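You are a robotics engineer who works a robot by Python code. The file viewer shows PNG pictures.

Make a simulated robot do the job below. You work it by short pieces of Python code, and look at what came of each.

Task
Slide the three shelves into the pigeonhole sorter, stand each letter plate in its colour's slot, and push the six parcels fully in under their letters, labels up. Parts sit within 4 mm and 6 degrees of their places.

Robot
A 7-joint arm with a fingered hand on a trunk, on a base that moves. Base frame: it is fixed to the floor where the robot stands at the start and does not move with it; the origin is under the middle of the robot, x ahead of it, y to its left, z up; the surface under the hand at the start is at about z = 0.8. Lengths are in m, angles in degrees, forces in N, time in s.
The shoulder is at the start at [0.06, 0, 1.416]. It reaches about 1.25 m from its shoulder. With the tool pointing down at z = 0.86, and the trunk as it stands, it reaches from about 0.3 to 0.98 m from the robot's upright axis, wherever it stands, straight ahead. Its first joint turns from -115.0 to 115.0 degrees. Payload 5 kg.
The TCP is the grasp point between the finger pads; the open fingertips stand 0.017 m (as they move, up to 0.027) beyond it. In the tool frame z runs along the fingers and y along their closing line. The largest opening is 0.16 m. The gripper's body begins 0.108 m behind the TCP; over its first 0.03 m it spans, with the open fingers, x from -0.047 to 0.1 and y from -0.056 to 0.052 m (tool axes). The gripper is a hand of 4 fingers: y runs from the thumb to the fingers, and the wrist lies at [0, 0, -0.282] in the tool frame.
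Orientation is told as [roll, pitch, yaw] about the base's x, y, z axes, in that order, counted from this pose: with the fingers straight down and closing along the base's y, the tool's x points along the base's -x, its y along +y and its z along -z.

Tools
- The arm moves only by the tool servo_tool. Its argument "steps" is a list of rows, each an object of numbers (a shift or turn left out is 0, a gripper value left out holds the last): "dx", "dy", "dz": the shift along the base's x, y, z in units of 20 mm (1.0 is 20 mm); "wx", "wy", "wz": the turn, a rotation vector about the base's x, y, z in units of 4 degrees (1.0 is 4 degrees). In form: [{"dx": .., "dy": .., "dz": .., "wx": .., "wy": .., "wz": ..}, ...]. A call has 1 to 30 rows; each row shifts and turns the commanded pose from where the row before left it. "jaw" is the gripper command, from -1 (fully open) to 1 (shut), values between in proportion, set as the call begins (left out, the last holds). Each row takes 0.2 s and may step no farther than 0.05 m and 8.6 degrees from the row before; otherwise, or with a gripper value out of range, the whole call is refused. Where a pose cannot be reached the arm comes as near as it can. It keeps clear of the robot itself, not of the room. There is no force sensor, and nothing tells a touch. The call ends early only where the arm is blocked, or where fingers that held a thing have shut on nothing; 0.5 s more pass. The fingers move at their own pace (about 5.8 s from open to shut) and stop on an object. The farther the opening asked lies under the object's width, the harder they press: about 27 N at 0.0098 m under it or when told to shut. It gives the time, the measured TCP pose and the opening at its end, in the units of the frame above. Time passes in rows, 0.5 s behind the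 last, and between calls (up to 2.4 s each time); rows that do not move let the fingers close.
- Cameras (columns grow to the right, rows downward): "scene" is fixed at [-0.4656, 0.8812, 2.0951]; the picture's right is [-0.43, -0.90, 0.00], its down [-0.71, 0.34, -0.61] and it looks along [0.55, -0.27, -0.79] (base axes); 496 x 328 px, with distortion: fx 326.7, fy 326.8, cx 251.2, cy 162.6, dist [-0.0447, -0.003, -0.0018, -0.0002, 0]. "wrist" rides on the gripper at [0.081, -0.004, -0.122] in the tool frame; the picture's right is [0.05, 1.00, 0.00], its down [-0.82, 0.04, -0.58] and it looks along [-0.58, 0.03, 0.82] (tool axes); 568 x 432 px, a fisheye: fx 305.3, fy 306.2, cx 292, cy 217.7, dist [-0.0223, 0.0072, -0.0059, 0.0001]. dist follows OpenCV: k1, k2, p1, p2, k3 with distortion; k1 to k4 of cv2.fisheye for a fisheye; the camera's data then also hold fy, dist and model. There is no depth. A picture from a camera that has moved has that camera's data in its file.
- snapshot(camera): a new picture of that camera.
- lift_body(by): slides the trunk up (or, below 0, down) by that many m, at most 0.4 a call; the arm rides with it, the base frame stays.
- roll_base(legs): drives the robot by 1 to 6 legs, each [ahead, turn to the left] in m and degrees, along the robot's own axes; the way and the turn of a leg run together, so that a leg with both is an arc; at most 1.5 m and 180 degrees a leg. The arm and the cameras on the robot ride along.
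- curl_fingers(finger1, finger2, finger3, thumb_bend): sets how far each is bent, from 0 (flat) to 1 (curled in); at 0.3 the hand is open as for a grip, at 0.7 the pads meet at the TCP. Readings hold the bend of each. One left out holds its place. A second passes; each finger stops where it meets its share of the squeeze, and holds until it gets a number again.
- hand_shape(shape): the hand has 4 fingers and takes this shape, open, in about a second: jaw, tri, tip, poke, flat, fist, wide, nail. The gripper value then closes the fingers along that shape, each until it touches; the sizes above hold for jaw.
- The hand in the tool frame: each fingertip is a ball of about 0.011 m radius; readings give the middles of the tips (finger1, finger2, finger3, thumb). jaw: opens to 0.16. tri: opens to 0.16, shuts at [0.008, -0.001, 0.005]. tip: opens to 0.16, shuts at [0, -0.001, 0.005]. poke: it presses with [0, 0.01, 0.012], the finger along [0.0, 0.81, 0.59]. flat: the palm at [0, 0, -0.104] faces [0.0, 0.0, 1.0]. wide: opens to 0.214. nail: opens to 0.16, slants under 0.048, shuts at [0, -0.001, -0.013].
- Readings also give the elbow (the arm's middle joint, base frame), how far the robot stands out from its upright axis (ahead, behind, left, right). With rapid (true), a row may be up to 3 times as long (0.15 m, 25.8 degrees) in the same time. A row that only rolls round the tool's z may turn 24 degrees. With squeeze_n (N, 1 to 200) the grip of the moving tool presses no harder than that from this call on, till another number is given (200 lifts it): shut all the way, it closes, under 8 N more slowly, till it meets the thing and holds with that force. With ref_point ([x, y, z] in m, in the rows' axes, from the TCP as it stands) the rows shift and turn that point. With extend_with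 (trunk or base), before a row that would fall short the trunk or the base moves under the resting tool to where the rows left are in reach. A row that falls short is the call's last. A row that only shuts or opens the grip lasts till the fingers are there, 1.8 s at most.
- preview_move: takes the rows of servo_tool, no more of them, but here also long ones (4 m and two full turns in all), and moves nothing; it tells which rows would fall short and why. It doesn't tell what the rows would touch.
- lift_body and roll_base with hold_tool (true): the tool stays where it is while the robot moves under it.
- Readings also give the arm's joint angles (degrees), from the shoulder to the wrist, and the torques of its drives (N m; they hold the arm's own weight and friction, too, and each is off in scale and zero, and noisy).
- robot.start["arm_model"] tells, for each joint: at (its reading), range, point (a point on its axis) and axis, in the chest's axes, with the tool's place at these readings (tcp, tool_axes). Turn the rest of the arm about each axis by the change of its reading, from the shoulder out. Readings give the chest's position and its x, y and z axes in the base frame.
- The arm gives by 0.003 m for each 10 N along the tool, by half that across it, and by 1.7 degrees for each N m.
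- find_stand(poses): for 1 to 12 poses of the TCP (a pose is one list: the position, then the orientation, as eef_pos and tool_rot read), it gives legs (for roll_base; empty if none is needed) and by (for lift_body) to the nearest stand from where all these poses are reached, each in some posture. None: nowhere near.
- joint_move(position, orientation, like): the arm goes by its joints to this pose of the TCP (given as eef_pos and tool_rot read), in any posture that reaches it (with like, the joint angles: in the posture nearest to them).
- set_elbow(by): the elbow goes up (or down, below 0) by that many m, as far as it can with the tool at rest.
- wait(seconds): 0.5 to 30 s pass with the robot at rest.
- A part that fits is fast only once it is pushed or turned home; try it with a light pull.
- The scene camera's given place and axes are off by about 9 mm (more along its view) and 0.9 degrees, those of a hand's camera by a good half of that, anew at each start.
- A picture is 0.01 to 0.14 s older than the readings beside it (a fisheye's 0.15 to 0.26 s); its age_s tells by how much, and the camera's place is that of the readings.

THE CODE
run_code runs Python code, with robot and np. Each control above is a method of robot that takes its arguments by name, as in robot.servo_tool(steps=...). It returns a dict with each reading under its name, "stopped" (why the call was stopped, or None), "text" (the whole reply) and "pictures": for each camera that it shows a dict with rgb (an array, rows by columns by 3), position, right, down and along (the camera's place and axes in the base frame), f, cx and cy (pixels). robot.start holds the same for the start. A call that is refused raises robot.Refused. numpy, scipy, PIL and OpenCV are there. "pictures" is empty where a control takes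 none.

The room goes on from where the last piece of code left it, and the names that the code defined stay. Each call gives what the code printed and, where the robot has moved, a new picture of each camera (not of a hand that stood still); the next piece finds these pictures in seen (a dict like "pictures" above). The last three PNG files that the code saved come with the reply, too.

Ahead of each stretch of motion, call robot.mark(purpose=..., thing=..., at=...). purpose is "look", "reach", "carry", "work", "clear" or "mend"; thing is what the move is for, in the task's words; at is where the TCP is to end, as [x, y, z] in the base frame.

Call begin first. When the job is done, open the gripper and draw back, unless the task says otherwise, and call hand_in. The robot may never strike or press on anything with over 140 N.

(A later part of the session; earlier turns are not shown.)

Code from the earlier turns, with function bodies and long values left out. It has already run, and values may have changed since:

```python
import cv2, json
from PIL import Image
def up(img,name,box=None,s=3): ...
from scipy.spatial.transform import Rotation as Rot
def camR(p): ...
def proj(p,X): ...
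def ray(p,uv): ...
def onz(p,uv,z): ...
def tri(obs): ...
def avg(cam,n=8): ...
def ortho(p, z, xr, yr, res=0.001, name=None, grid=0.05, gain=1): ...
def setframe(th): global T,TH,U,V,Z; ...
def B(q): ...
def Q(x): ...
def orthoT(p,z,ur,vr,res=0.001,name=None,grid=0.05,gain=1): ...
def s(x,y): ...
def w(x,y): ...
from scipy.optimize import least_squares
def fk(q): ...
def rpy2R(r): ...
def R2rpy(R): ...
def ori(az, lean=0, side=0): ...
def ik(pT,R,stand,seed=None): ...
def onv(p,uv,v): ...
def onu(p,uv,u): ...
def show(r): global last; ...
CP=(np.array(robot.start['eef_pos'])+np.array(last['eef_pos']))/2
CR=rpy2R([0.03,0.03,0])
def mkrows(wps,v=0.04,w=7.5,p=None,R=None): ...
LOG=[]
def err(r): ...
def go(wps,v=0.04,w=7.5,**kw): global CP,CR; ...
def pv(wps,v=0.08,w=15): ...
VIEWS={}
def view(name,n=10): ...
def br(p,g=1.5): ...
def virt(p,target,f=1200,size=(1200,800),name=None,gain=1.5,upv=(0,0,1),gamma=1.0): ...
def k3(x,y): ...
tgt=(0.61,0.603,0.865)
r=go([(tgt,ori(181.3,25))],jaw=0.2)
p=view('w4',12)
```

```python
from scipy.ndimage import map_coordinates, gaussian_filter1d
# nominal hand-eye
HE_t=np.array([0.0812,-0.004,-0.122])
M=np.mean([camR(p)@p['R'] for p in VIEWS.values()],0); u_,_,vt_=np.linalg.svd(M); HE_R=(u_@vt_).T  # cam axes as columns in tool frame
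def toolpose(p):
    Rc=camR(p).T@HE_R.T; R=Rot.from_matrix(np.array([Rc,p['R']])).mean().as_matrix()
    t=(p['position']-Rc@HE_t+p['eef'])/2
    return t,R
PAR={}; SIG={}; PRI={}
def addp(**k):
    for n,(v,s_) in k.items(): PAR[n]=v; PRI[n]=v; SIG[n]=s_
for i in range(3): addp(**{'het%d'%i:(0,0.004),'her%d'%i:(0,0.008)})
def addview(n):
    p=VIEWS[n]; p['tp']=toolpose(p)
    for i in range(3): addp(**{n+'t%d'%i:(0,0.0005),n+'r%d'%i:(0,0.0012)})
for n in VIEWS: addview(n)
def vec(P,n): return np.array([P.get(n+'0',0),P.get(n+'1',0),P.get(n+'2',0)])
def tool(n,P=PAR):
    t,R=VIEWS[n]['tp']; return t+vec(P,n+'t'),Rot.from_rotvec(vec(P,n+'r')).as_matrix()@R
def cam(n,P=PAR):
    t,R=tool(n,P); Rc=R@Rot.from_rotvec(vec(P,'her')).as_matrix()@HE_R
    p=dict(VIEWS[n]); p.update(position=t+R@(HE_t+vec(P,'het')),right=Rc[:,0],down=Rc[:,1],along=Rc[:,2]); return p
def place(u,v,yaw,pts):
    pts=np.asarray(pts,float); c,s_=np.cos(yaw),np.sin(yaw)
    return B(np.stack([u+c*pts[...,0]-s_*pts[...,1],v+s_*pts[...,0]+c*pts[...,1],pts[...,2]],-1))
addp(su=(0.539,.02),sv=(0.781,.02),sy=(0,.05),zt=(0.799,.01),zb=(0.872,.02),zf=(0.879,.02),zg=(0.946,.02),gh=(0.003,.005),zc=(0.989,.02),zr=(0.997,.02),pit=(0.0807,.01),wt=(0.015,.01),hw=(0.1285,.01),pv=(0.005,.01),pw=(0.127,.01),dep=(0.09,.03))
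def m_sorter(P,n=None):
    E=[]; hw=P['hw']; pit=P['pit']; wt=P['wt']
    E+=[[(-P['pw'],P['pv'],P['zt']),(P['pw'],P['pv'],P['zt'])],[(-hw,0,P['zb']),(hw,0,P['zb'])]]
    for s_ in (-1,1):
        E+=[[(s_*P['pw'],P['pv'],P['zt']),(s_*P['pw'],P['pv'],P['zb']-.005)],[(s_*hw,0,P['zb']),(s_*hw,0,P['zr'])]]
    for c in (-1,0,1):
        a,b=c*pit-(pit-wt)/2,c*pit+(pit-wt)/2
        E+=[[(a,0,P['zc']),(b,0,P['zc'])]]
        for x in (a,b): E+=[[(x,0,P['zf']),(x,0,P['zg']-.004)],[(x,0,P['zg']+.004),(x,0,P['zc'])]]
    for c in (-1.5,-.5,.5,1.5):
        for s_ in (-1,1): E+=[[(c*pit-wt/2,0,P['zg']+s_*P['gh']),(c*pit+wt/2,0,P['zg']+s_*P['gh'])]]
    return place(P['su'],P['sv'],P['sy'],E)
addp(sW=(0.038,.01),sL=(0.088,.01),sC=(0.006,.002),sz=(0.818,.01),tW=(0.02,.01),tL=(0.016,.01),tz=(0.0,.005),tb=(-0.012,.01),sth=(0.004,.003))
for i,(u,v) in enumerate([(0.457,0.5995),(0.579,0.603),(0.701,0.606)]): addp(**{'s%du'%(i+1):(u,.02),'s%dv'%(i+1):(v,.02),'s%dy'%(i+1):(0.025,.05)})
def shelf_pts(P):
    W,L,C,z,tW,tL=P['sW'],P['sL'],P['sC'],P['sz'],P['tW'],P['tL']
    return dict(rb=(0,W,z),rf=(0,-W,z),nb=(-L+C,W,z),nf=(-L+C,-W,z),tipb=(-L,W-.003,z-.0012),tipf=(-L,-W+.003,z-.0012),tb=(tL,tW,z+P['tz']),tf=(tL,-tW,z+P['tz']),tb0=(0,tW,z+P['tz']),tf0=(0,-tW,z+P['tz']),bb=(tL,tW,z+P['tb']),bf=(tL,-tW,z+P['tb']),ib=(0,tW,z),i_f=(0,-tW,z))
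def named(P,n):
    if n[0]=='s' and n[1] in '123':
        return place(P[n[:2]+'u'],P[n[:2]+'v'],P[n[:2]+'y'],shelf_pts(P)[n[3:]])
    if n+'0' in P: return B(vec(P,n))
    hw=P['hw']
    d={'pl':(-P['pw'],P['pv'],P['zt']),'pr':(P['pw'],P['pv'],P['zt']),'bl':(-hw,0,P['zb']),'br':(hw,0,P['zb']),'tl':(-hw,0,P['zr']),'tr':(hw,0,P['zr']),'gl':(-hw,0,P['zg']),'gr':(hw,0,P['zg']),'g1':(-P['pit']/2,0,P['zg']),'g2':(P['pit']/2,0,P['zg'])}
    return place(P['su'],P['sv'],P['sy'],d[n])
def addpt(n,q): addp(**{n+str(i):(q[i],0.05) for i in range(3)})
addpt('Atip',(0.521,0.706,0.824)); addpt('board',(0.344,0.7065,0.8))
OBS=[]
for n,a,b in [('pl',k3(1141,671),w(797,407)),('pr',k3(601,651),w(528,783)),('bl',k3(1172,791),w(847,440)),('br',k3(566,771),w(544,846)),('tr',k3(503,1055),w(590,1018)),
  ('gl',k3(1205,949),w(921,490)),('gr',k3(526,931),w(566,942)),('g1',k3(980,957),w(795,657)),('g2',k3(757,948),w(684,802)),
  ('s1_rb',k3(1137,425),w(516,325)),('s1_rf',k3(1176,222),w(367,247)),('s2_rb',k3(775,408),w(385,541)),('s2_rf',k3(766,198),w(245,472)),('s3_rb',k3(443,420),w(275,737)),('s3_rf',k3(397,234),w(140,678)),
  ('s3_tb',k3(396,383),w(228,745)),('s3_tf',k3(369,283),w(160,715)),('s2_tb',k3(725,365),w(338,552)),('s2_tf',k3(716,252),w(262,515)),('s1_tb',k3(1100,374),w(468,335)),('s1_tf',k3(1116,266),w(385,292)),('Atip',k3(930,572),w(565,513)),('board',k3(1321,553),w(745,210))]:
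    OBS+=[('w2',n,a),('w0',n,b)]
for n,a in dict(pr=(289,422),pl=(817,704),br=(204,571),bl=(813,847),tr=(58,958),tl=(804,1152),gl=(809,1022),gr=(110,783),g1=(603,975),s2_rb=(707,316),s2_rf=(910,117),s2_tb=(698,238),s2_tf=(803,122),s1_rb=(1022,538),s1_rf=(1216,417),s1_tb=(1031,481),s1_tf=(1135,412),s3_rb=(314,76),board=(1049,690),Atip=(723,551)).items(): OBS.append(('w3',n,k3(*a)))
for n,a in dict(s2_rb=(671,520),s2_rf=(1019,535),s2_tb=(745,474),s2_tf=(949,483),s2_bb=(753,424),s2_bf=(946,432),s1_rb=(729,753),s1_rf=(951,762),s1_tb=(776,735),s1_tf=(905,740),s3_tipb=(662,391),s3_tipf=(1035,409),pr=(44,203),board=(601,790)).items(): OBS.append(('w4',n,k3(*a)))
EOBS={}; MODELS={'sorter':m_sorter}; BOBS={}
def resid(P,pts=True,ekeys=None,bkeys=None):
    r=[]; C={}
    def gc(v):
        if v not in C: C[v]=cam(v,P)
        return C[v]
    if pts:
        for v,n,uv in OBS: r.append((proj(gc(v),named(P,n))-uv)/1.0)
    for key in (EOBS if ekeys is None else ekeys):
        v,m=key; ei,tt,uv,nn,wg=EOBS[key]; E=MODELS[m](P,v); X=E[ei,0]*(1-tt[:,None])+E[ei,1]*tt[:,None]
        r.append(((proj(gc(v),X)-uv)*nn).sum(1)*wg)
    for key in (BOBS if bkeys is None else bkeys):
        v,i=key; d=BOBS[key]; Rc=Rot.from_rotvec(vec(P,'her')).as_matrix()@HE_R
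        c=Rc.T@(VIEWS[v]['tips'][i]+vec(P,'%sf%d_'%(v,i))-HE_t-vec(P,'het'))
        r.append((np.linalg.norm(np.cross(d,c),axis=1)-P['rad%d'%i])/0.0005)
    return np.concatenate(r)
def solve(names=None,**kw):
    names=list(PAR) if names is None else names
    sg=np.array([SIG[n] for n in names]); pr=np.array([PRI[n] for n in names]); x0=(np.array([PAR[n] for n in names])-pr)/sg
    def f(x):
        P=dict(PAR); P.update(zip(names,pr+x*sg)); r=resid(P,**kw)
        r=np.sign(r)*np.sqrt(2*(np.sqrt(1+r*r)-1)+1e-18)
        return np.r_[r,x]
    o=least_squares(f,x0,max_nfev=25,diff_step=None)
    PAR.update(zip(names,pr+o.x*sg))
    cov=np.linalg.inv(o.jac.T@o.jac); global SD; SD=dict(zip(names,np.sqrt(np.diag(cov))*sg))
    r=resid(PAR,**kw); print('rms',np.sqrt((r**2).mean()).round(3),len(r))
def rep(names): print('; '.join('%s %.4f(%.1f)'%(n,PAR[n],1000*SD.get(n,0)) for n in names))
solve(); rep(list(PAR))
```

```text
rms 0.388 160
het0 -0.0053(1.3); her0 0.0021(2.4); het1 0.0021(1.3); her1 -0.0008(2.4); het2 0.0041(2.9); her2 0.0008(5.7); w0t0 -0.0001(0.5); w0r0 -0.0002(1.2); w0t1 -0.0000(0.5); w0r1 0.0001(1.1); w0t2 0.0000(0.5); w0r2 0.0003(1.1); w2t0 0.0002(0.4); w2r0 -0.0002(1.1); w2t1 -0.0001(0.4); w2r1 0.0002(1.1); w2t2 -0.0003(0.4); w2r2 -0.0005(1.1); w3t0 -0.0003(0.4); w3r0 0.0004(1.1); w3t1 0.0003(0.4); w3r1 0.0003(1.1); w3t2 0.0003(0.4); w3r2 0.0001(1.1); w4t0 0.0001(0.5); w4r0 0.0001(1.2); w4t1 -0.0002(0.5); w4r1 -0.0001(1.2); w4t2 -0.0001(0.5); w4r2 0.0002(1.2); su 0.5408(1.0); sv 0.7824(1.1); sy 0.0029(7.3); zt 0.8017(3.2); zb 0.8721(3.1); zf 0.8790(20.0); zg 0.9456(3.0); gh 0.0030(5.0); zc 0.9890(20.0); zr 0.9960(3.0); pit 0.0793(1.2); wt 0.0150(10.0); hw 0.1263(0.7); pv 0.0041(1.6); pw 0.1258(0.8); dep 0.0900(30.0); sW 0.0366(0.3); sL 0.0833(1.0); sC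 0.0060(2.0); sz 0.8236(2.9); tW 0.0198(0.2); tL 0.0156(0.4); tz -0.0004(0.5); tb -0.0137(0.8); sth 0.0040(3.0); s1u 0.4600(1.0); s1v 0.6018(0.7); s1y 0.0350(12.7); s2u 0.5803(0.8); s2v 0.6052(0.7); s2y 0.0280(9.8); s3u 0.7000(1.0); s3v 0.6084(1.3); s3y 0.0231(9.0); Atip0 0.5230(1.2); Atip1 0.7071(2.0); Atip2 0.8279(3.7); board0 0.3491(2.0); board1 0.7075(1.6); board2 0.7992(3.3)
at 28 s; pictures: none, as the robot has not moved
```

```python
def lin(p):
    if 'lin' not in p: p['lin']=(p['rgbf']/255.)**LG
    return p['lin']
LG=1.0
def edgefind(img,uv,nn,rng=2.5,thr=0.012):
    s_=np.arange(-rng-1,rng+1.01,0.1); pos=uv[:,None,:]+s_[None,:,None]*nn[:,None,:]
    tn=np.stack([-nn[:,1],nn[:,0]],-1)
    prof=0
    for o in (-0.8,0,0.8):
        q=pos+o*tn[:,None,:]
        prof=prof+np.stack([map_coordinates(img[...,c],[q[...,1],q[...,0]],order=3,mode='nearest') for c in range(3)],-1)/3
    g=np.linalg.norm(gaussian_filter1d(prof,5,axis=1,order=1),axis=-1)*10/np.sqrt(3)
    g=g[:,10:-10]; k=g.argmax(1); gm=g.max(1); ok=(k>1)&(k<g.shape[1]-2)&(gm>thr)
    return uv+s_[10:-10][k][:,None]*nn,ok,gm
MASK={}
def setmask(v,polys,s=3):
    m=np.zeros((432,568),np.uint8)
    for pl in polys: cv2.fillPoly(m,[np.round(np.array(pl)/s).astype(np.int32)],1)
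    MASK[v]=cv2.dilate(m,np.ones((7,7),np.uint8))
def edges(v,m,sel=None,rng=2.5,step=3,wg=1.0,trim=2.5,thr=0.012):
    p=cam(v); E=MODELS[m](PAR,v); ei=[]; tt=[]
    for i,e in enumerate(E):
        if sel is not None and i not in sel: continue
        ts=np.linspace(0,1,200); uv=proj(p,e[0]*(1-ts[:,None])+e[1]*ts[:,None])
        ins=(uv[:,0]>4)&(uv[:,0]<563)&(uv[:,1]>4)&(uv[:,1]<427)&(np.hypot(uv[:,0]-292,uv[:,1]-217)<325)
        if ins.sum()<2: continue
        ts=ts[ins]; uv=uv[ins]; L=np.r_[0,np.cumsum(np.linalg.norm(np.diff(uv,axis=0),axis=1))]
        if L[-1]<2*trim+1: continue
        t=np.interp(np.linspace(trim,L[-1]-trim,int(np.clip((L[-1]-2*trim)/step+1,2,14))),L,ts); ei+=[i]*len(t); tt+=list(t)
    ei=np.array(ei); tt=np.array(tt); X=E[ei,0]*(1-tt[:,None])+E[ei,1]*tt[:,None]
    uv=proj(p,X); d=proj(p,X+(E[ei,1]-E[ei,0])*1e-3)-uv; d/=np.linalg.norm(d,axis=1,keepdims=True); nn=np.stack([-d[:,1],d[:,0]],-1)
    f,ok,gm=edgefind(lin(VIEWS[v]),uv,nn,rng,thr)
    if v in MASK: ok&=MASK[v][np.round(uv[:,1]).astype(int),np.round(uv[:,0]).astype(int)]==0
    EOBS[(v,m)]=(ei[ok],tt[ok],f[ok],nn[ok],wg*np.ones(ok.sum())); return ok.sum()
addp(rad0=(0.011,.0003),rad1=(0.011,.0003),rad2=(0.011,.0003),rad3=(0.013,.0005))
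def ball(v,i,a0,a1,rng=4):
    p=cam(v); t,R=tool(v); X=t+R@(VIEWS[v]['tips'][i]+vec(PAR,'%sf%d_'%(v,i))); c=X-p['position']; D=np.linalg.norm(c); c/=D
    e1=p['right']-c*(c@p['right']); e1/=np.linalg.norm(e1); e2=np.cross(c,e1); an=np.radians(np.linspace(a0,a1,14)); al=np.arcsin(PAR['rad%d'%i]/D)
    o=np.cos(an)[:,None]*e1-np.sin(an)[:,None]*e2
    uv=proj(p,p['position']+c+np.tan(al)*o); nn=proj(p,p['position']+c+np.tan(al)*1.01*o)-uv; nn/=np.linalg.norm(nn,axis=1,keepdims=True)
    f,ok,gm=edgefind(lin(VIEWS[v]),uv,nn,rng)
    BOBS[(v,i)]=ray(p,f[ok])@camR(p).T
    if '%sf%d_0'%(v,i) not in PAR: addp(**{'%sf%d_%d'%(v,i,j):(0,0.0005) for j in range(3)})
def overlay(v,ms,name,box=(0,0,568,432),s=3,g=1.5,extra=None,lines=True):
    p=cam(v); x0,y0,x1,y1=box; im=cv2.resize(br(p,g)[y0:y1,x0:x1],None,fx=s,fy=s,interpolation=cv2.INTER_CUBIC)
    tf=lambda uv: np.round(((uv-[x0,y0]+.5)*s-.5)*16).astype(np.int32)
    Es=[(MODELS[m](PAR,v),(0,255,0)) for m in ms]+([(extra,(0,255,255))] if extra is not None else [])
    for E,col in Es:
        for e in E:
            ts=np.linspace(0,1,20)[:,None]; uv=proj(p,e[0]*(1-ts)+e[1]*ts); uv=uv[uv[:,0]>-1e3]
            if len(uv)>1 and lines: cv2.polylines(im,[tf(uv)],False,col,1,cv2.LINE_AA,4)
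    for m in ms:
        if (v,m) in EOBS:
            for q in tf(EOBS[(v,m)][2]): cv2.circle(im,tuple(map(int,q)),24,(255,0,0),-1,cv2.LINE_AA,4)
    for (vv,i),d in BOBS.items():
        if vv==v:
            for q in tf(proj(p,p['position']+d@camR(p))): cv2.circle(im,tuple(map(int,q)),24,(255,255,0),-1,cv2.LINE_AA,4)
    Image.fromarray(im).save(name)
def shelf_edges(P):
    d=shelf_pts(P)
    return np.array([[d[a],d[b]] for a,b in [('rb','nb'),('rf','nf'),('tipb','tipf'),('rb','ib'),('rf','i_f'),('tb','tf'),('tb','tb0'),('tf','tf0'),('bb','bf'),('tb','bb'),('tf','bf'),('nb','nf')]])
for k in ('s1','s2','s3'): MODELS[k]=(lambda P,n,k=k: place(P[k+'u'],P[k+'v'],P[k+'y'],shelf_edges(P)))
OPENM=[[(160,800),(220,600),(330,510),(412,550),(432,900),(545,1296),(160,1296)],[(1360,450),(1430,405),(1704,600),(1704,1296),(1125,1296),(1270,1000),(1268,720),(1315,590)]]
setmask('w0',OPENM); setmask('w2',OPENM)
setmask('w3',[[(130,800),(200,710),(360,590),(530,505),(615,560),(560,750),(420,880),(545,1296),(170,1296)],[(1072,600),(1130,538),(1340,600),(1450,760),(1590,478),(1704,550),(1704,1296),(1135,1296),(1285,880),(1180,740)]])
setmask('w4',[[(155,800),(230,700),(400,590),(580,505),(665,560),(600,760),(430,880),(545,1296),(180,1296)],[(1060,600),(1120,538),(1340,600),(1450,760),(1600,488),(1704,550),(1704,1296),(1145,1296),(1285,880),(1170,740)]])
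for v in ('w0','w2'): VIEWS[v]['tips']=np.array([[0.03,0.090,0.0065],[0,0.090,0.0065],[-0.03,0.090,0.0065],[0,-0.0922,0.004]])
VIEWS['w4']['tips']=np.array([[0.03,0.1249,-0.0146],[0,0.0427,0.006],[-0.03,0.1247,-0.0145],[0,-0.045,0.004]])
for it in range(2):
    ball('w2',3,-10,110,5); ball('w2',0,70,200,5); ball('w2',1,80,190,5); ball('w2',2,80,190,5); ball('w4',3,-30,110,5); ball('w4',1,70,220,5)
    for v in ('w2','w3'): edges(v,'sorter',rng=2.5)
    edges('w0','sorter',sel=[0,1,4,5],rng=2); edges('w4','sorter',rng=3)
    for k in ('s1','s2','s3'):
        edges('w0',k,sel=range(8),rng=2); edges('w2',k,sel=[0,2,3,4,5,6],rng=2); edges('w3',k,sel=[0,1,2,6],rng=2)
    edges('w4','s1',sel=[0,1,2,5,6,7],rng=2); edges('w4','s2',sel=range(11),rng=2); edges('w4','s3',sel=[0,1,2],rng=3)
    solve()
rep([n for n in PAR if n[0]!='w' or n=='wt'])
overlay('w2',['sorter','s1','s2','s3'],'a.png',(60,40,520,400),3); overlay('w4',['sorter','s1','s2','s3'],'b.png',(0,0,450,432),3)
```

```text
rms 0.318 1424
rms 0.316 1426
het0 -0.0054(0.3); her0 0.0006(1.2); het1 0.0015(0.6); her1 -0.0007(1.1); het2 0.0052(0.5); her2 -0.0006(3.0); su 0.5405(0.6); sv 0.7817(0.6); sy 0.0029(3.5); zt 0.7994(0.9); zb 0.8714(0.7); zf 0.8714(10.8); zg 0.9451(0.6); gh 0.0034(0.2); zc 0.9863(0.6); zr 0.9953(0.8); pit 0.0800(0.2); wt 0.0144(0.2); hw 0.1265(0.3); pv 0.0055(0.6); pw 0.1266(0.4); dep 0.0900(30.0); sW 0.0367(0.1); sL 0.0845(0.3); sC 0.0060(2.0); sz 0.8230(0.6); tW 0.0199(0.1); tL 0.0154(0.2); tz -0.0003(0.2); tb -0.0134(0.3); sth 0.0040(3.0); s1u 0.4606(0.5); s1v 0.6019(0.4); s1y 0.0306(4.9); s2u 0.5805(0.4); s2v 0.6054(0.4); s2y 0.0295(3.9); s3u 0.7003(0.5); s3v 0.6088(0.7); s3y 0.0286(4.1); Atip0 0.5226(1.0); Atip1 0.7076(1.9); Atip2 0.8268(2.2); board0 0.3487(1.8); board1 0.7075(1.4); board2 0.7982(1.7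); rad0 0.0108(0.2); rad1 0.0107(0.2); rad2 0.0107(0.2); rad3 0.0126(0.3)
at 28 s; pictures: a.png, b.png
```

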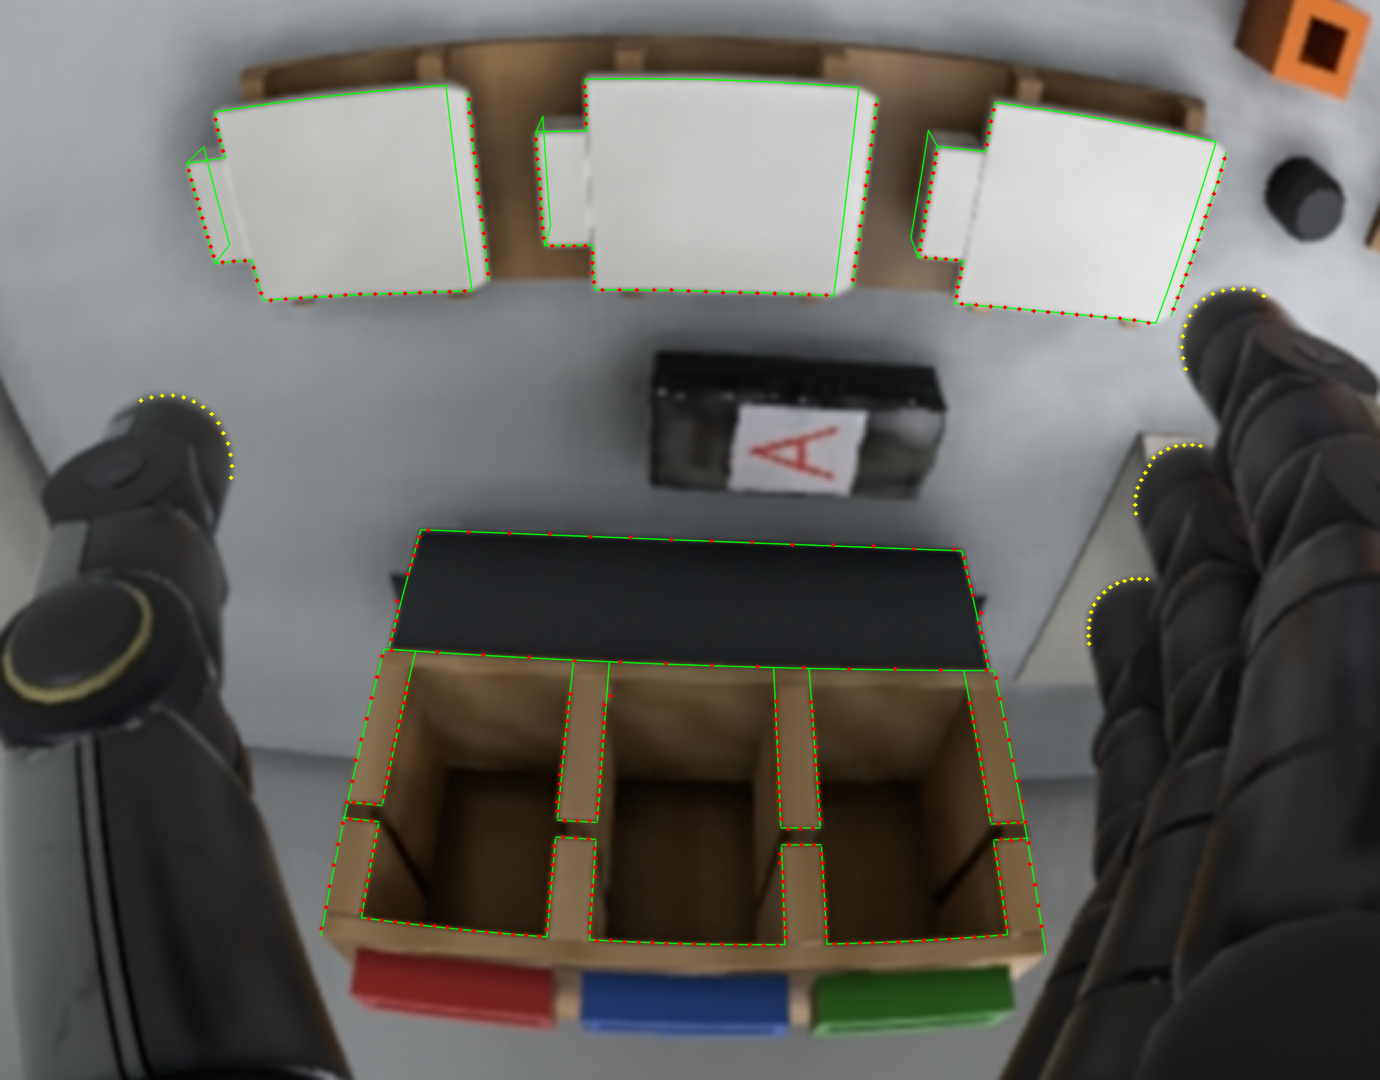

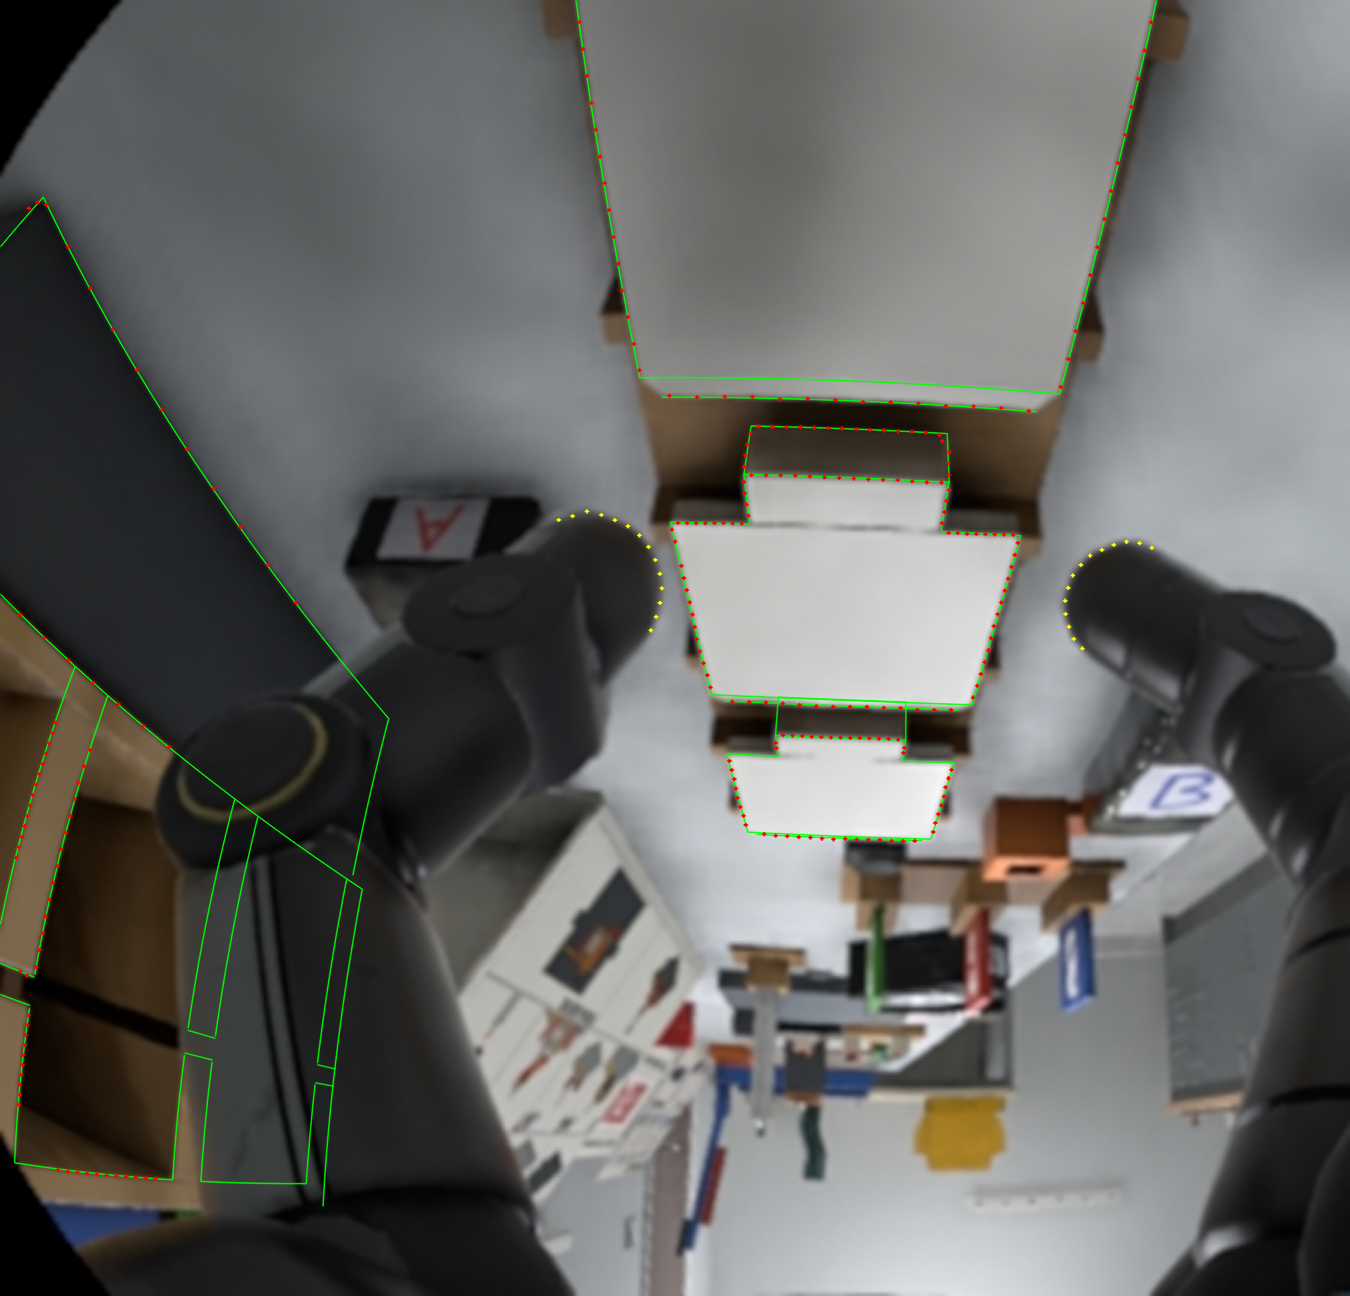

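```python
def sync(v):
    global CP,CR
    CP,CR=tool(v); CP=CP.copy()
sync('w4'); print(Q(CP),R2rpy(CR))
orthoT(cam('w2'),0.818,(0.34,0.74),(0.50,0.76),0.0003,'a.png',0.02,1.5)
orthoT(cam('w3'),0.828,(0.32,0.56),(0.42,0.58),0.00025,'b.png',0.02,1.7)
for v,pts in [('w2',[(800,172),(824,172),(1003,178),(1026,180),(1198,197),(1222,200),(598,178),(622,176)]),('w3',[(944,126),(968,148),(961,110),(984,130)]),('w4',[(1188,20),(1180,58),(548,37),(603,315),(608,342)])]:
    print(v,Q(onz(cam(v),[k3(*a) for a in pts],0.818)))
print(Q(tri([(cam('w3'),k3(1509,209)),(cam('w0'),w(134,172))])[0]),tri([(cam('w3'),k3(1509,209)),(cam('w0'),w(134,172))])[1])
print(Q(tri([(cam('w3'),k3(1392,283)),(cam('w0'),w(224,207)),(cam('w4'),k3(1152,767))])[0]))
print(Q(tri([(cam('w3'),k3(1458,390)),(cam('w0'),w(271,110)),(cam('w4'),k3(1118,812))])[0]))
```

```text
[0.6128 0.6016 0.8651] [  0.0427 -24.9068 155.8034]
w2 [[0.572  0.5617 0.818 ]
 [0.5651 0.5615 0.818 ]
 [0.5137 0.5599 0.818 ]
 [0.5069 0.5598 0.818 ]
 [0.4543 0.5574 0.818 ]
 [0.4464 0.5569 0.818 ]
 [0.6321 0.5623 0.818 ]
 [0.6247 0.5621 0.818 ]]
w3 [[0.5732 0.5664 0.818 ]
 [0.5654 0.5663 0.818 ]
 [0.5736 0.5608 0.818 ]
 [0.5664 0.5605 0.818 ]]
w4 [[0.693  0.5654 0.818 ]
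 [0.6868 0.565  0.818 ]
 [0.6839 0.6515 0.818 ]
 [0.631  0.6495 0.818 ]
 [0.6247 0.6495 0.818 ]]
[0.4777 0.4617 0.829 ] [array([ 0.9, -0.7]), array([0.5, 0.1])]
[0.4748 0.5023 0.8281]
[0.4267 0.4986 0.8264]
at 28 s; pictures: a.png, b.png
```

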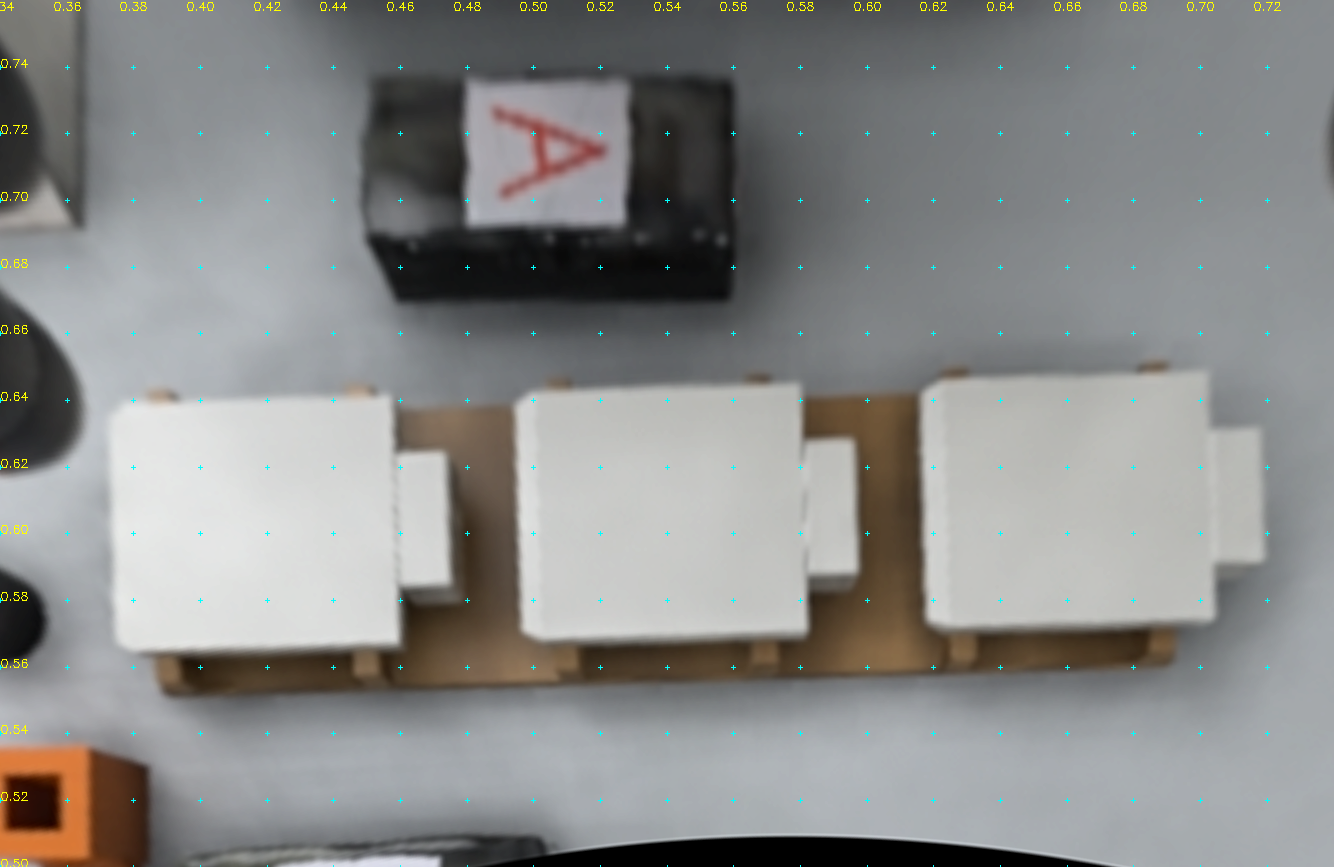

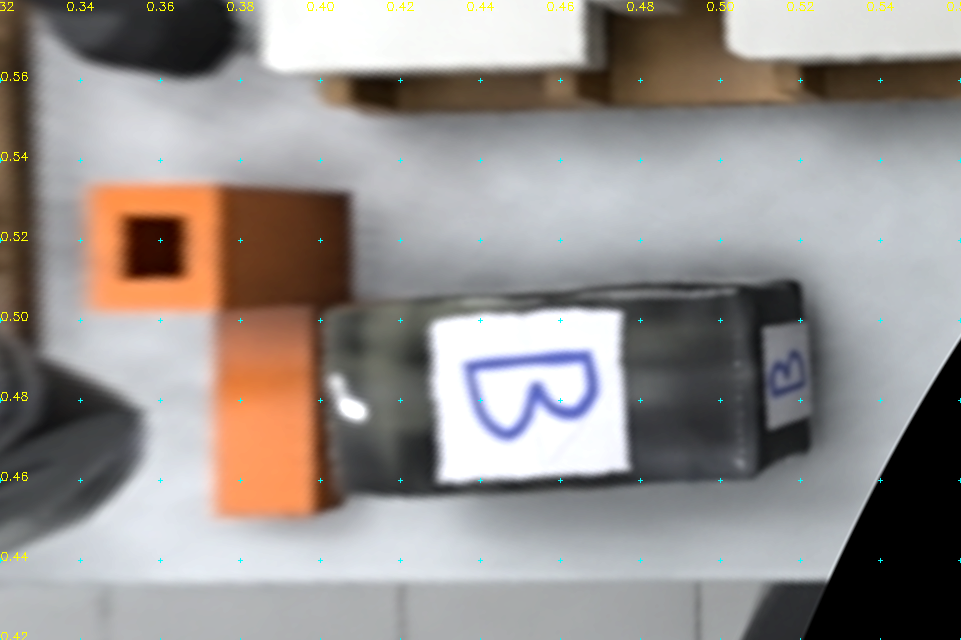

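```python
def jawv(wd): return float(np.clip(1-2*wd/0.16,-1,1))
def pinch(pT,Rp,wd):
    # TCP (table frame) and tool rotation for a pinch centred at pT whose ball-centre line is Rp's y
    R=Rp@Rot.from_euler('x',-np.arctan(0.002/(wd+0.024))).as_matrix()
    return Q(B(pT)-R@np.array([0,-0.0003,0.005])),R
def blend(g=0.6):
    global CP,CR
    CP=CP+g*(np.array(last['eef_pos'])-CP); CR=Rot.from_rotvec(g*Rot.from_matrix(rpy2R(last['tool_rot'])@CR.T).as_rotvec()).as_matrix()@CR
def shelf_grip(k,lean,d=0.0305):
    return pinch(Q(place(PAR[k+'u'],PAR[k+'v'],PAR[k+'y'],(-d,0,PAR['sz']-0.0025))),ori(180+np.degrees(PAR[k+'y']),lean),0.073)
g,Rg=shelf_grip('s2',30); print(g)
robot.mark(purpose='reach',thing='middle shelf',at=B(g).tolist())
r=go([(g+[0.004,0,0.024],Rg)],v=0.012,jaw=jawv(0.087)); print(r['fingertips'])
```

```text
[0.5525 0.6043 0.8248]
t 29.2 stop None tcpT [0.5545 0.6069 0.8498] rot [1.3, -29.8, 155.9] w 0.0857 q [4.5, 70.7, -1.6, 99.6, -132.7, -36.9, -75.5]
   err mm [-2.   2.6  1. ] deg [-0.1  -0.2  -0.09] tq [-2.42, -46.76, 3.04, -4.45, -0.05, -1.23, 0.41]
[[0.0305, 0.1249, -0.0146], [0.0001, 0.0534, 0.0062], [-0.0297, 0.1247, -0.0145], [-0.0006, -0.056, 0.0041]]
at 29 s; pictures: scene, wrist
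```

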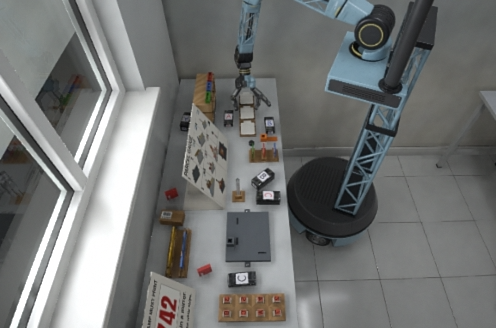

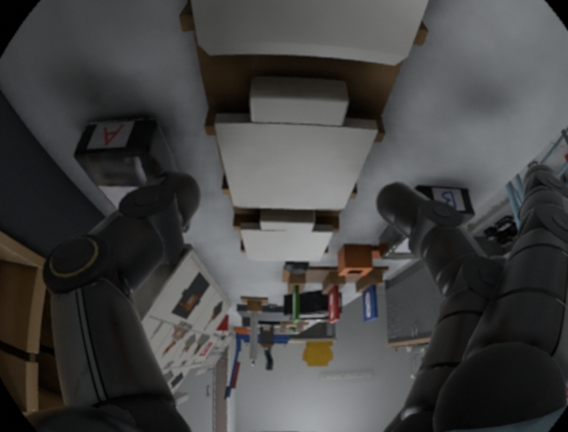

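```python
CHAIN0=(B((0.61,0.603,0.865)),tool('w4')[0].copy())   # for reference
def automask(v):
    p=cam(v); t,R=tool(v); tips=VIEWS[v]['tips']; m=np.zeros((432,568),np.uint8)
    def cap(a,b,ra,rb):
        for s_ in np.linspace(0,1,25):
            X=t+R@(np.array(a)*(1-s_)+np.array(b)*s_); uv=proj(p,X)
            if uv[0]<-1e3: continue
            D=np.linalg.norm(X-p['position']); cv2.circle(m,tuple(map(int,np.round(uv))),int(305*np.arcsin(min(1,(ra*(1-s_)+rb*s_)/D))+3),1,-1)
    kn=np.array([0,-0.066,-0.052]); cap(tips[3],kn,0.0135,0.019); cap(kn,(0,-0.035,-0.11),0.019,0.019)
    for i in range(3):
        tp=np.array(tips[i]); b=np.array([tp[0],0.042,-0.11]); d=tp-b; L=np.linalg.norm(d); n=np.array([0,d[2],-d[1]])/L; h=np.sqrt(max(0.128**2-L*L,0))/2*0.85
        k1=b+d*0.5+n*h; k2=b+d*0.8+n*h*0.7
        cap(tp,k2,0.0115,0.014); cap(k2,k1,0.014,0.016); cap(k1,b,0.016,0.016)
    MASK[v]=m
def vnames(v): return [v+a+str(i) for a in 'tr' for i in range(3)]
def newview(v,n=10):
    view(v,n); addview(v); automask(v)
def register(v,spec,extra=[],rngs=(6,3,2)):
    for rg in rngs:
        for m,sel in spec.items(): edges(v,m,sel=sel,rng=rg)
        solve(vnames(v)+extra,pts=False,ekeys=[(v,m) for m in spec],bkeys=[])
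    t,R=tool(v); p=VIEWS[v]
    print('tool',Q(t),'vs cmd',(Q(t-p['CP'])*1000).round(1),np.degrees(Q(Rot.from_matrix(R@p['CR'].T).as_rotvec())).round(2),'vs read',(Q(vec(PAR,v+'t'))*1000).round(1))
newview('w5')
register('w5',{'s1':[0,1,2,5],'s2':range(11),'s3':[0,1,2],'sorter':None})
im=br(VIEWS['w5']).copy(); im[MASK['w5']>0,0]=160; up(im,'a.png',None,1.5)
```

```text
rms 0.886 289
rms 0.412 289
rms 0.397 288
tool [0.5552 0.6067 0.85  ] vs cmd [-1.3  2.4  1.2] [-0.08 -0.24 -0.15] vs read [ 0.2 -0.6  0.2]
at 29 s; pictures: a.png
```

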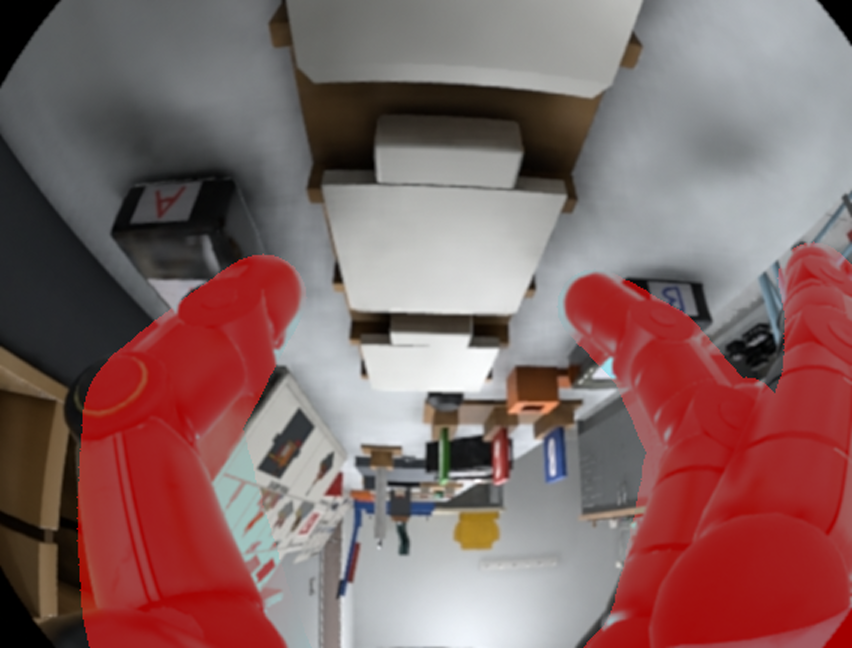

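```python
sync('w5')
r=go([(g,Rg)],v=0.008)
newview('w6')
register('w6',{'s1':[0,1,2,5],'s2':range(11),'s3':[0,1,2],'sorter':None})
def tipsT(v):
    t,R=tool(v); return Q(t+VIEWS[v]['tips']@R.T)
print(tipsT('w6'))
```

```text
t 30.4 stop None tcpT [0.5519 0.6018 0.8253] rot [1.4, -30.4, 155.8] w 0.0857 q [5.1, 73.5, -1.1, 98.0, -132.2, -36.6, -76.6]
   err mm [-0.5 -2.5  0.5] deg [-0.2   0.39 -0.14] tq [-2.24, -46.4, 2.11, -5.08, -0.15, -1.03, 0.23]
rms 1.194 268
rms 0.371 264
rms 0.37 266
tool [0.5525 0.6026 0.8283] vs cmd [-0.  -1.8  3.4] [-0.11  0.38 -0.12] vs read [0.8 0.1 2.4]
[[0.5909 0.479  0.8279]
 [0.5514 0.549  0.8239]
 [0.5389 0.4778 0.8582]
 [0.5478 0.6583 0.8239]]
at 30 s; pictures: scene, wrist
```

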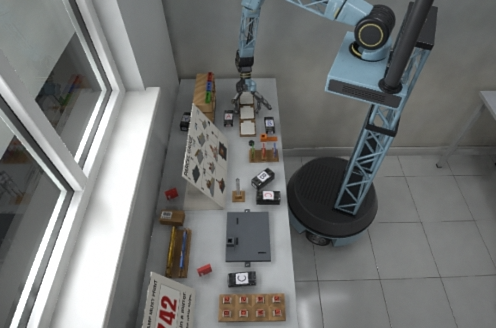

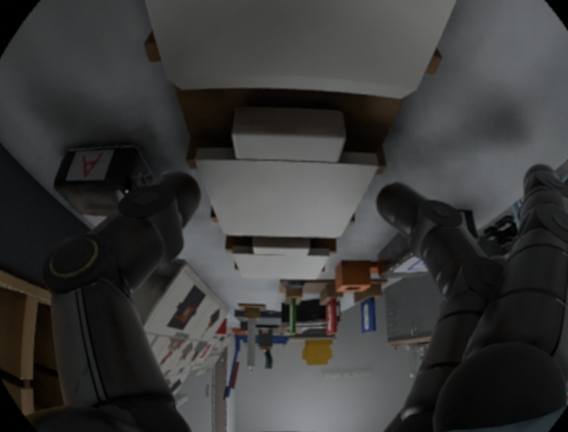

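```python
print(VIEWS['w6']['position'],VIEWS['w6']['age_s'],VIEWS['w6']['sd'])
newview('w6')
print(VIEWS['w6']['position'],VIEWS['w6']['age_s'],VIEWS['w6']['sd'])
register('w6',{'s1':[0,1,2,5],'s2':range(11),'s3':[0,1,2],'sorter':None})
print(tipsT('w6'))
```

```text
[0.881  0.2574 0.8904] 0.261 1.3266268
[0.881  0.2574 0.8904] 0.261 3.7843044
rms 1.197 268
rms 0.37 264
rms 0.367 266
tool [0.5525 0.6026 0.8283] vs cmd [-0.  -1.8  3.4] [-0.11  0.37 -0.12] vs read [0.8 0.1 2.4]
[[0.5909 0.479  0.8279]
 [0.5515 0.549  0.8239]
 [0.5389 0.4778 0.8582]
 [0.5478 0.6583 0.8239]]
at 30 s; pictures: none, as the robot has not moved
```

```python
print(list(r['pictures'].keys()))
def rest(s=0.5):
    r=robot.wait(seconds=s); show(r); return r
rest()
newview('w6')
print(VIEWS['w6']['position'],VIEWS['w6']['age_s'],VIEWS['w6']['sd'])
register('w6',{'s1':[0,1,2,5],'s2':range(11),'s3':[0,1,2],'sorter':None})
print(tipsT('w6'))
overlay('w6',['sorter','s1','s2','s3'],'a.png',(0,0,450,432),2.5)
```

```text
[]
t 30.9 stop None tcpT [0.5519 0.6018 0.8252] rot [1.4, -30.4, 155.8] w 0.0857 q [5.0, 73.5, -1.1, 98.0, -132.2, -36.5, -76.6]
[0.881  0.2574 0.8903] 0.235 2.2662945
rms 0.656 267
rms 0.422 263
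rms 0.393 263
tool [0.5526 0.6025 0.8255] vs cmd [ 0.2 -1.9  0.6] [-0.08  0.39 -0.11] vs read [ 1.  -0.1 -0.3]
[[0.591  0.4789 0.825 ]
 [0.5516 0.5489 0.8211]
 [0.5391 0.4777 0.8554]
 [0.5479 0.6583 0.8212]]
at 31 s; pictures: scene, wrist, a.png
```

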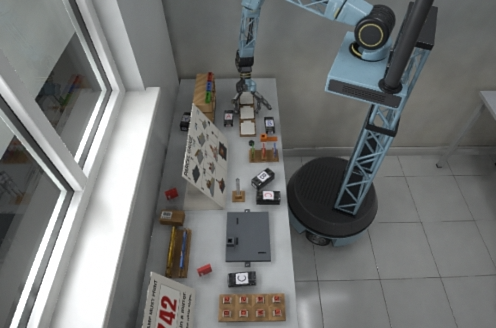

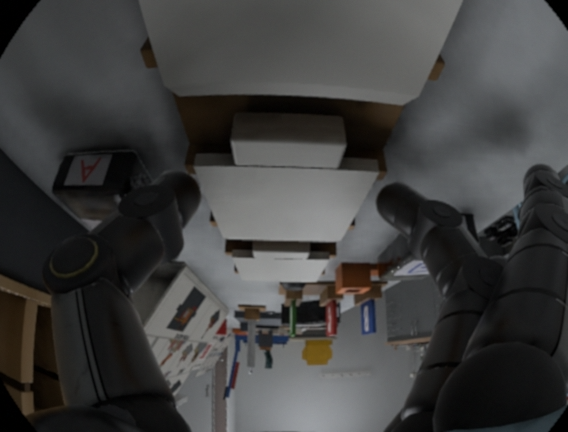

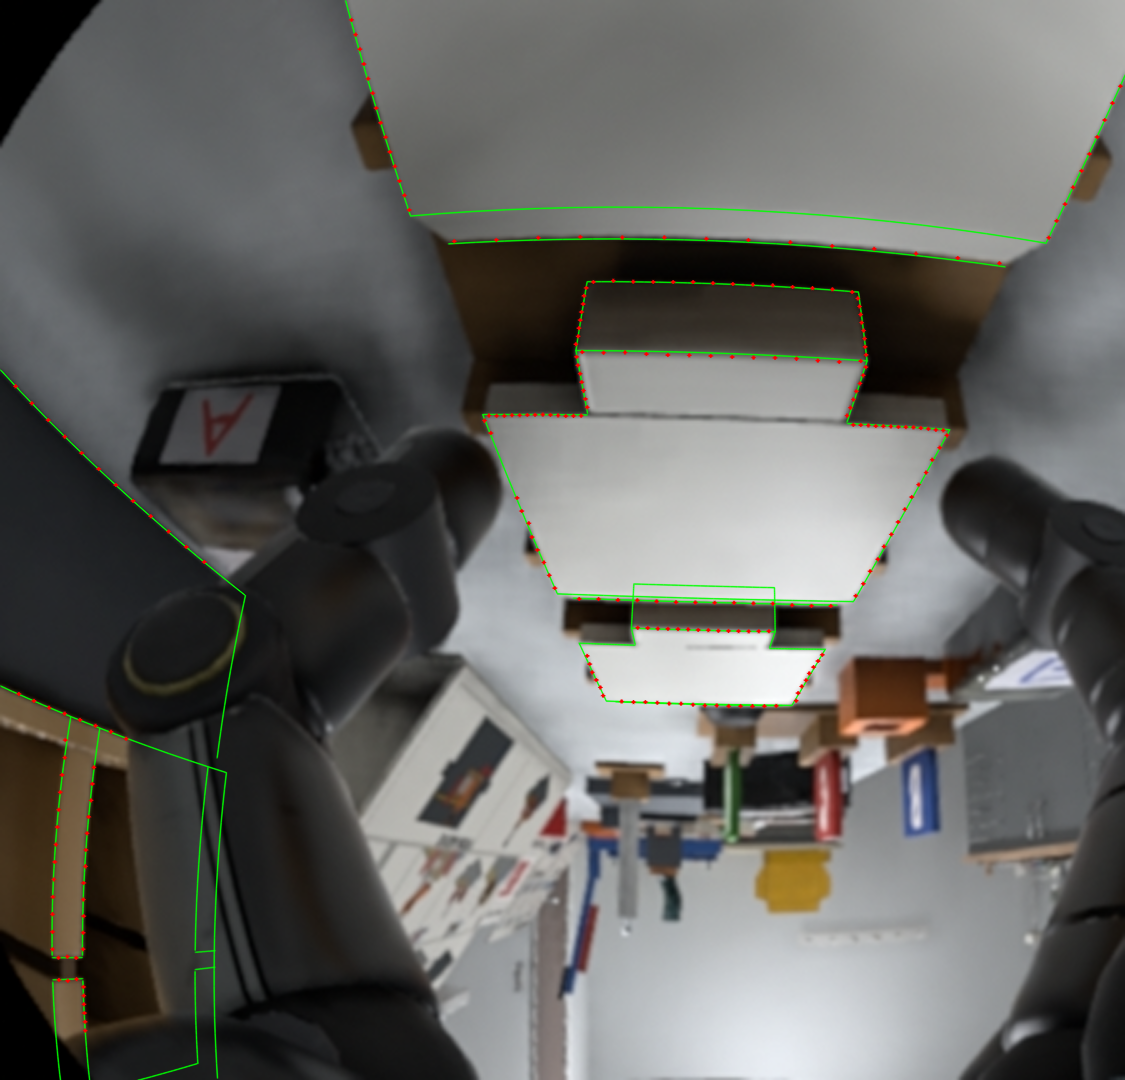

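```python
print({k:(v['age_s'],round(float(v['sd']),2)) for k,v in VIEWS.items()})
ZR=dict(dx=0.0)
def go(wps,v=0.04,w=7.5,settle=1,tol=8,**kw):
    global CP,CR
    rows,poses=mkrows(wps,v,w)
    rows+=[dict(ZR) for i in range(settle)]; poses+=[poses[-1]]*settle
    for i in range(0,len(rows),30):
        r=robot.servo_tool(steps=rows[i:i+30],**kw)
        CP,CR=poses[min(i+30,len(rows))-1]
        e=err(r); LOG.append((CP.copy(),CR.copy(),{k:x for k,x in r.items() if k!='pictures'}))
        if r['stopped'] or np.linalg.norm(e[0])>tol:
            show(r); print('!! err',e[0].round(1),e[1].round(2)); print(r['text']); raise RuntimeError('stopped')
    show(r); print('   err mm',e[0].round(1),'deg',e[1].round(2),'tq',r['joint torques'])
    return r
def grip(jaw,n=1,**kw):
    r=robot.servo_tool(steps=[dict(ZR) for i in range(n)],jaw=jaw,**kw); show(r); print('   tips',r['fingertips']); return r
sync('w6')
r=grip(1.0,1,squeeze_n=20)
```

```text
{'w0': (0.258, 4.05), 'w2': (0.239, 3.24), 'w3': (0.238, 3.96), 'w4': (0.254, 3.62), 'w5': (0.231, 2.27), 'w6': (0.235, 2.27)}
t 32.6 stop None tcpT [0.5519 0.6018 0.825 ] rot [1.4, -30.4, 155.8] w 0.0661 q [5.1, 73.5, -1.1, 98.0, -132.2, -36.5, -76.6]
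   tips [[0.0306, 0.1089, -0.0037], [-0.0001, 0.044, 0.0059], [-0.0295, 0.1097, -0.0039], [-0.0001, -0.0453, 0.0034]]
at 33 s; pictures: scene, wrist
```

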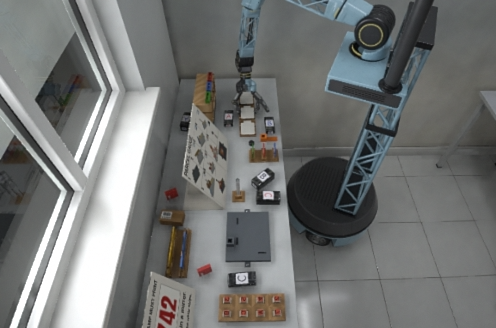

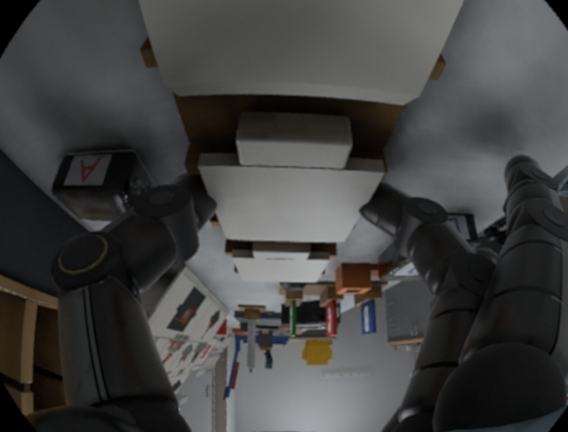

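```python
# object held in the hand: pose parameters relative to a reference in the tool frame
HELD={}
def addheld(k,fn,t,R,st=0.004,sr=0.06):
    HELD[k]=(fn,np.array(t),np.array(R))
    for i in range(3): addp(**{k+'T%d'%i:(0,st),k+'R%d'%i:(0,sr)})
    def mod(P,n,k=k):
        t,R=heldpose(k,n,P); return HELD[k][0](P)@R.T+t
    MODELS[k]=mod
def inhand(k,P=PAR):
    fn,t,R=HELD[k]; return t+vec(P,k+'T'),R@Rot.from_rotvec(vec(P,k+'R')).as_matrix()
def heldpose(k,n,P=PAR):
    t,R=inhand(k,P); tt,RR=tool(n,P); return tt+RR@t,RR@R
def hnames(k): return [k+a+str(i) for a in 'TR' for i in range(3)]
# shelf object frame: origin mid-plane 30 mm from the rear edge, +y toward the nose, +x right, +z up
def shelf_obj(P):
    E=shelf_edges(P)-[-0.03,0,P['sz']-0.0025]
    return np.stack([E[...,1],-E[...,0],E[...,2]],-1)
def hold_shelf(k,hk,v):
    t,R=tool(v); o=place(PAR[k+'u'],PAR[k+'v'],PAR[k+'y'],(-0.03,0,PAR['sz']-0.0025)); Ro=T@Rot.from_euler('z',PAR[k+'y']+np.pi/2).as_matrix()
    addheld(hk,shelf_obj,R.T@(o-t),R.T@Ro)
def pose_rep(k,v):
    t,R=heldpose(k,v); print(k,'pos',Q(t),'rot xyz',Rot.from_matrix(T.T@R).as_euler('xyz',degrees=True).round(2),'in-hand shift',(vec(PAR,k+'T')*1000).round(1),np.degrees(vec(PAR,k+'R')).round(2))
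newview('w7'); hold_shelf('s2','h7','w6')
register('w7',{'s1':[0,1,2,5],'h7':range(11),'s3':[0,1,2],'sorter':None},hnames('h7'),rngs=(7,4,2))
pose_rep('h7','w7'); print(tipsT('w7'))
overlay('w7',['h7'],'a.png',(150,90,430,270),5,g=2)
```

```text
rms 0.785 241
rms 0.341 247
rms 0.295 247
tool [0.552  0.6027 0.8253] vs cmd [-0.6  0.2 -0.2] [-0.01 -0.01 -0.04] vs read [ 0.4  0.1 -0.3]
h7 pos [0.5506 0.6027 0.8209] rot xyz [ 0.02  0.09 91.62] in-hand shift [ 0.3  2.  -0.8] [ 0.03  0.07 -0.04]
[[0.5843 0.4947 0.8151]
 [0.5506 0.5585 0.8211]
 [0.5327 0.4925 0.8457]
 [0.5485 0.6478 0.8215]]
at 33 s; pictures: a.png
```

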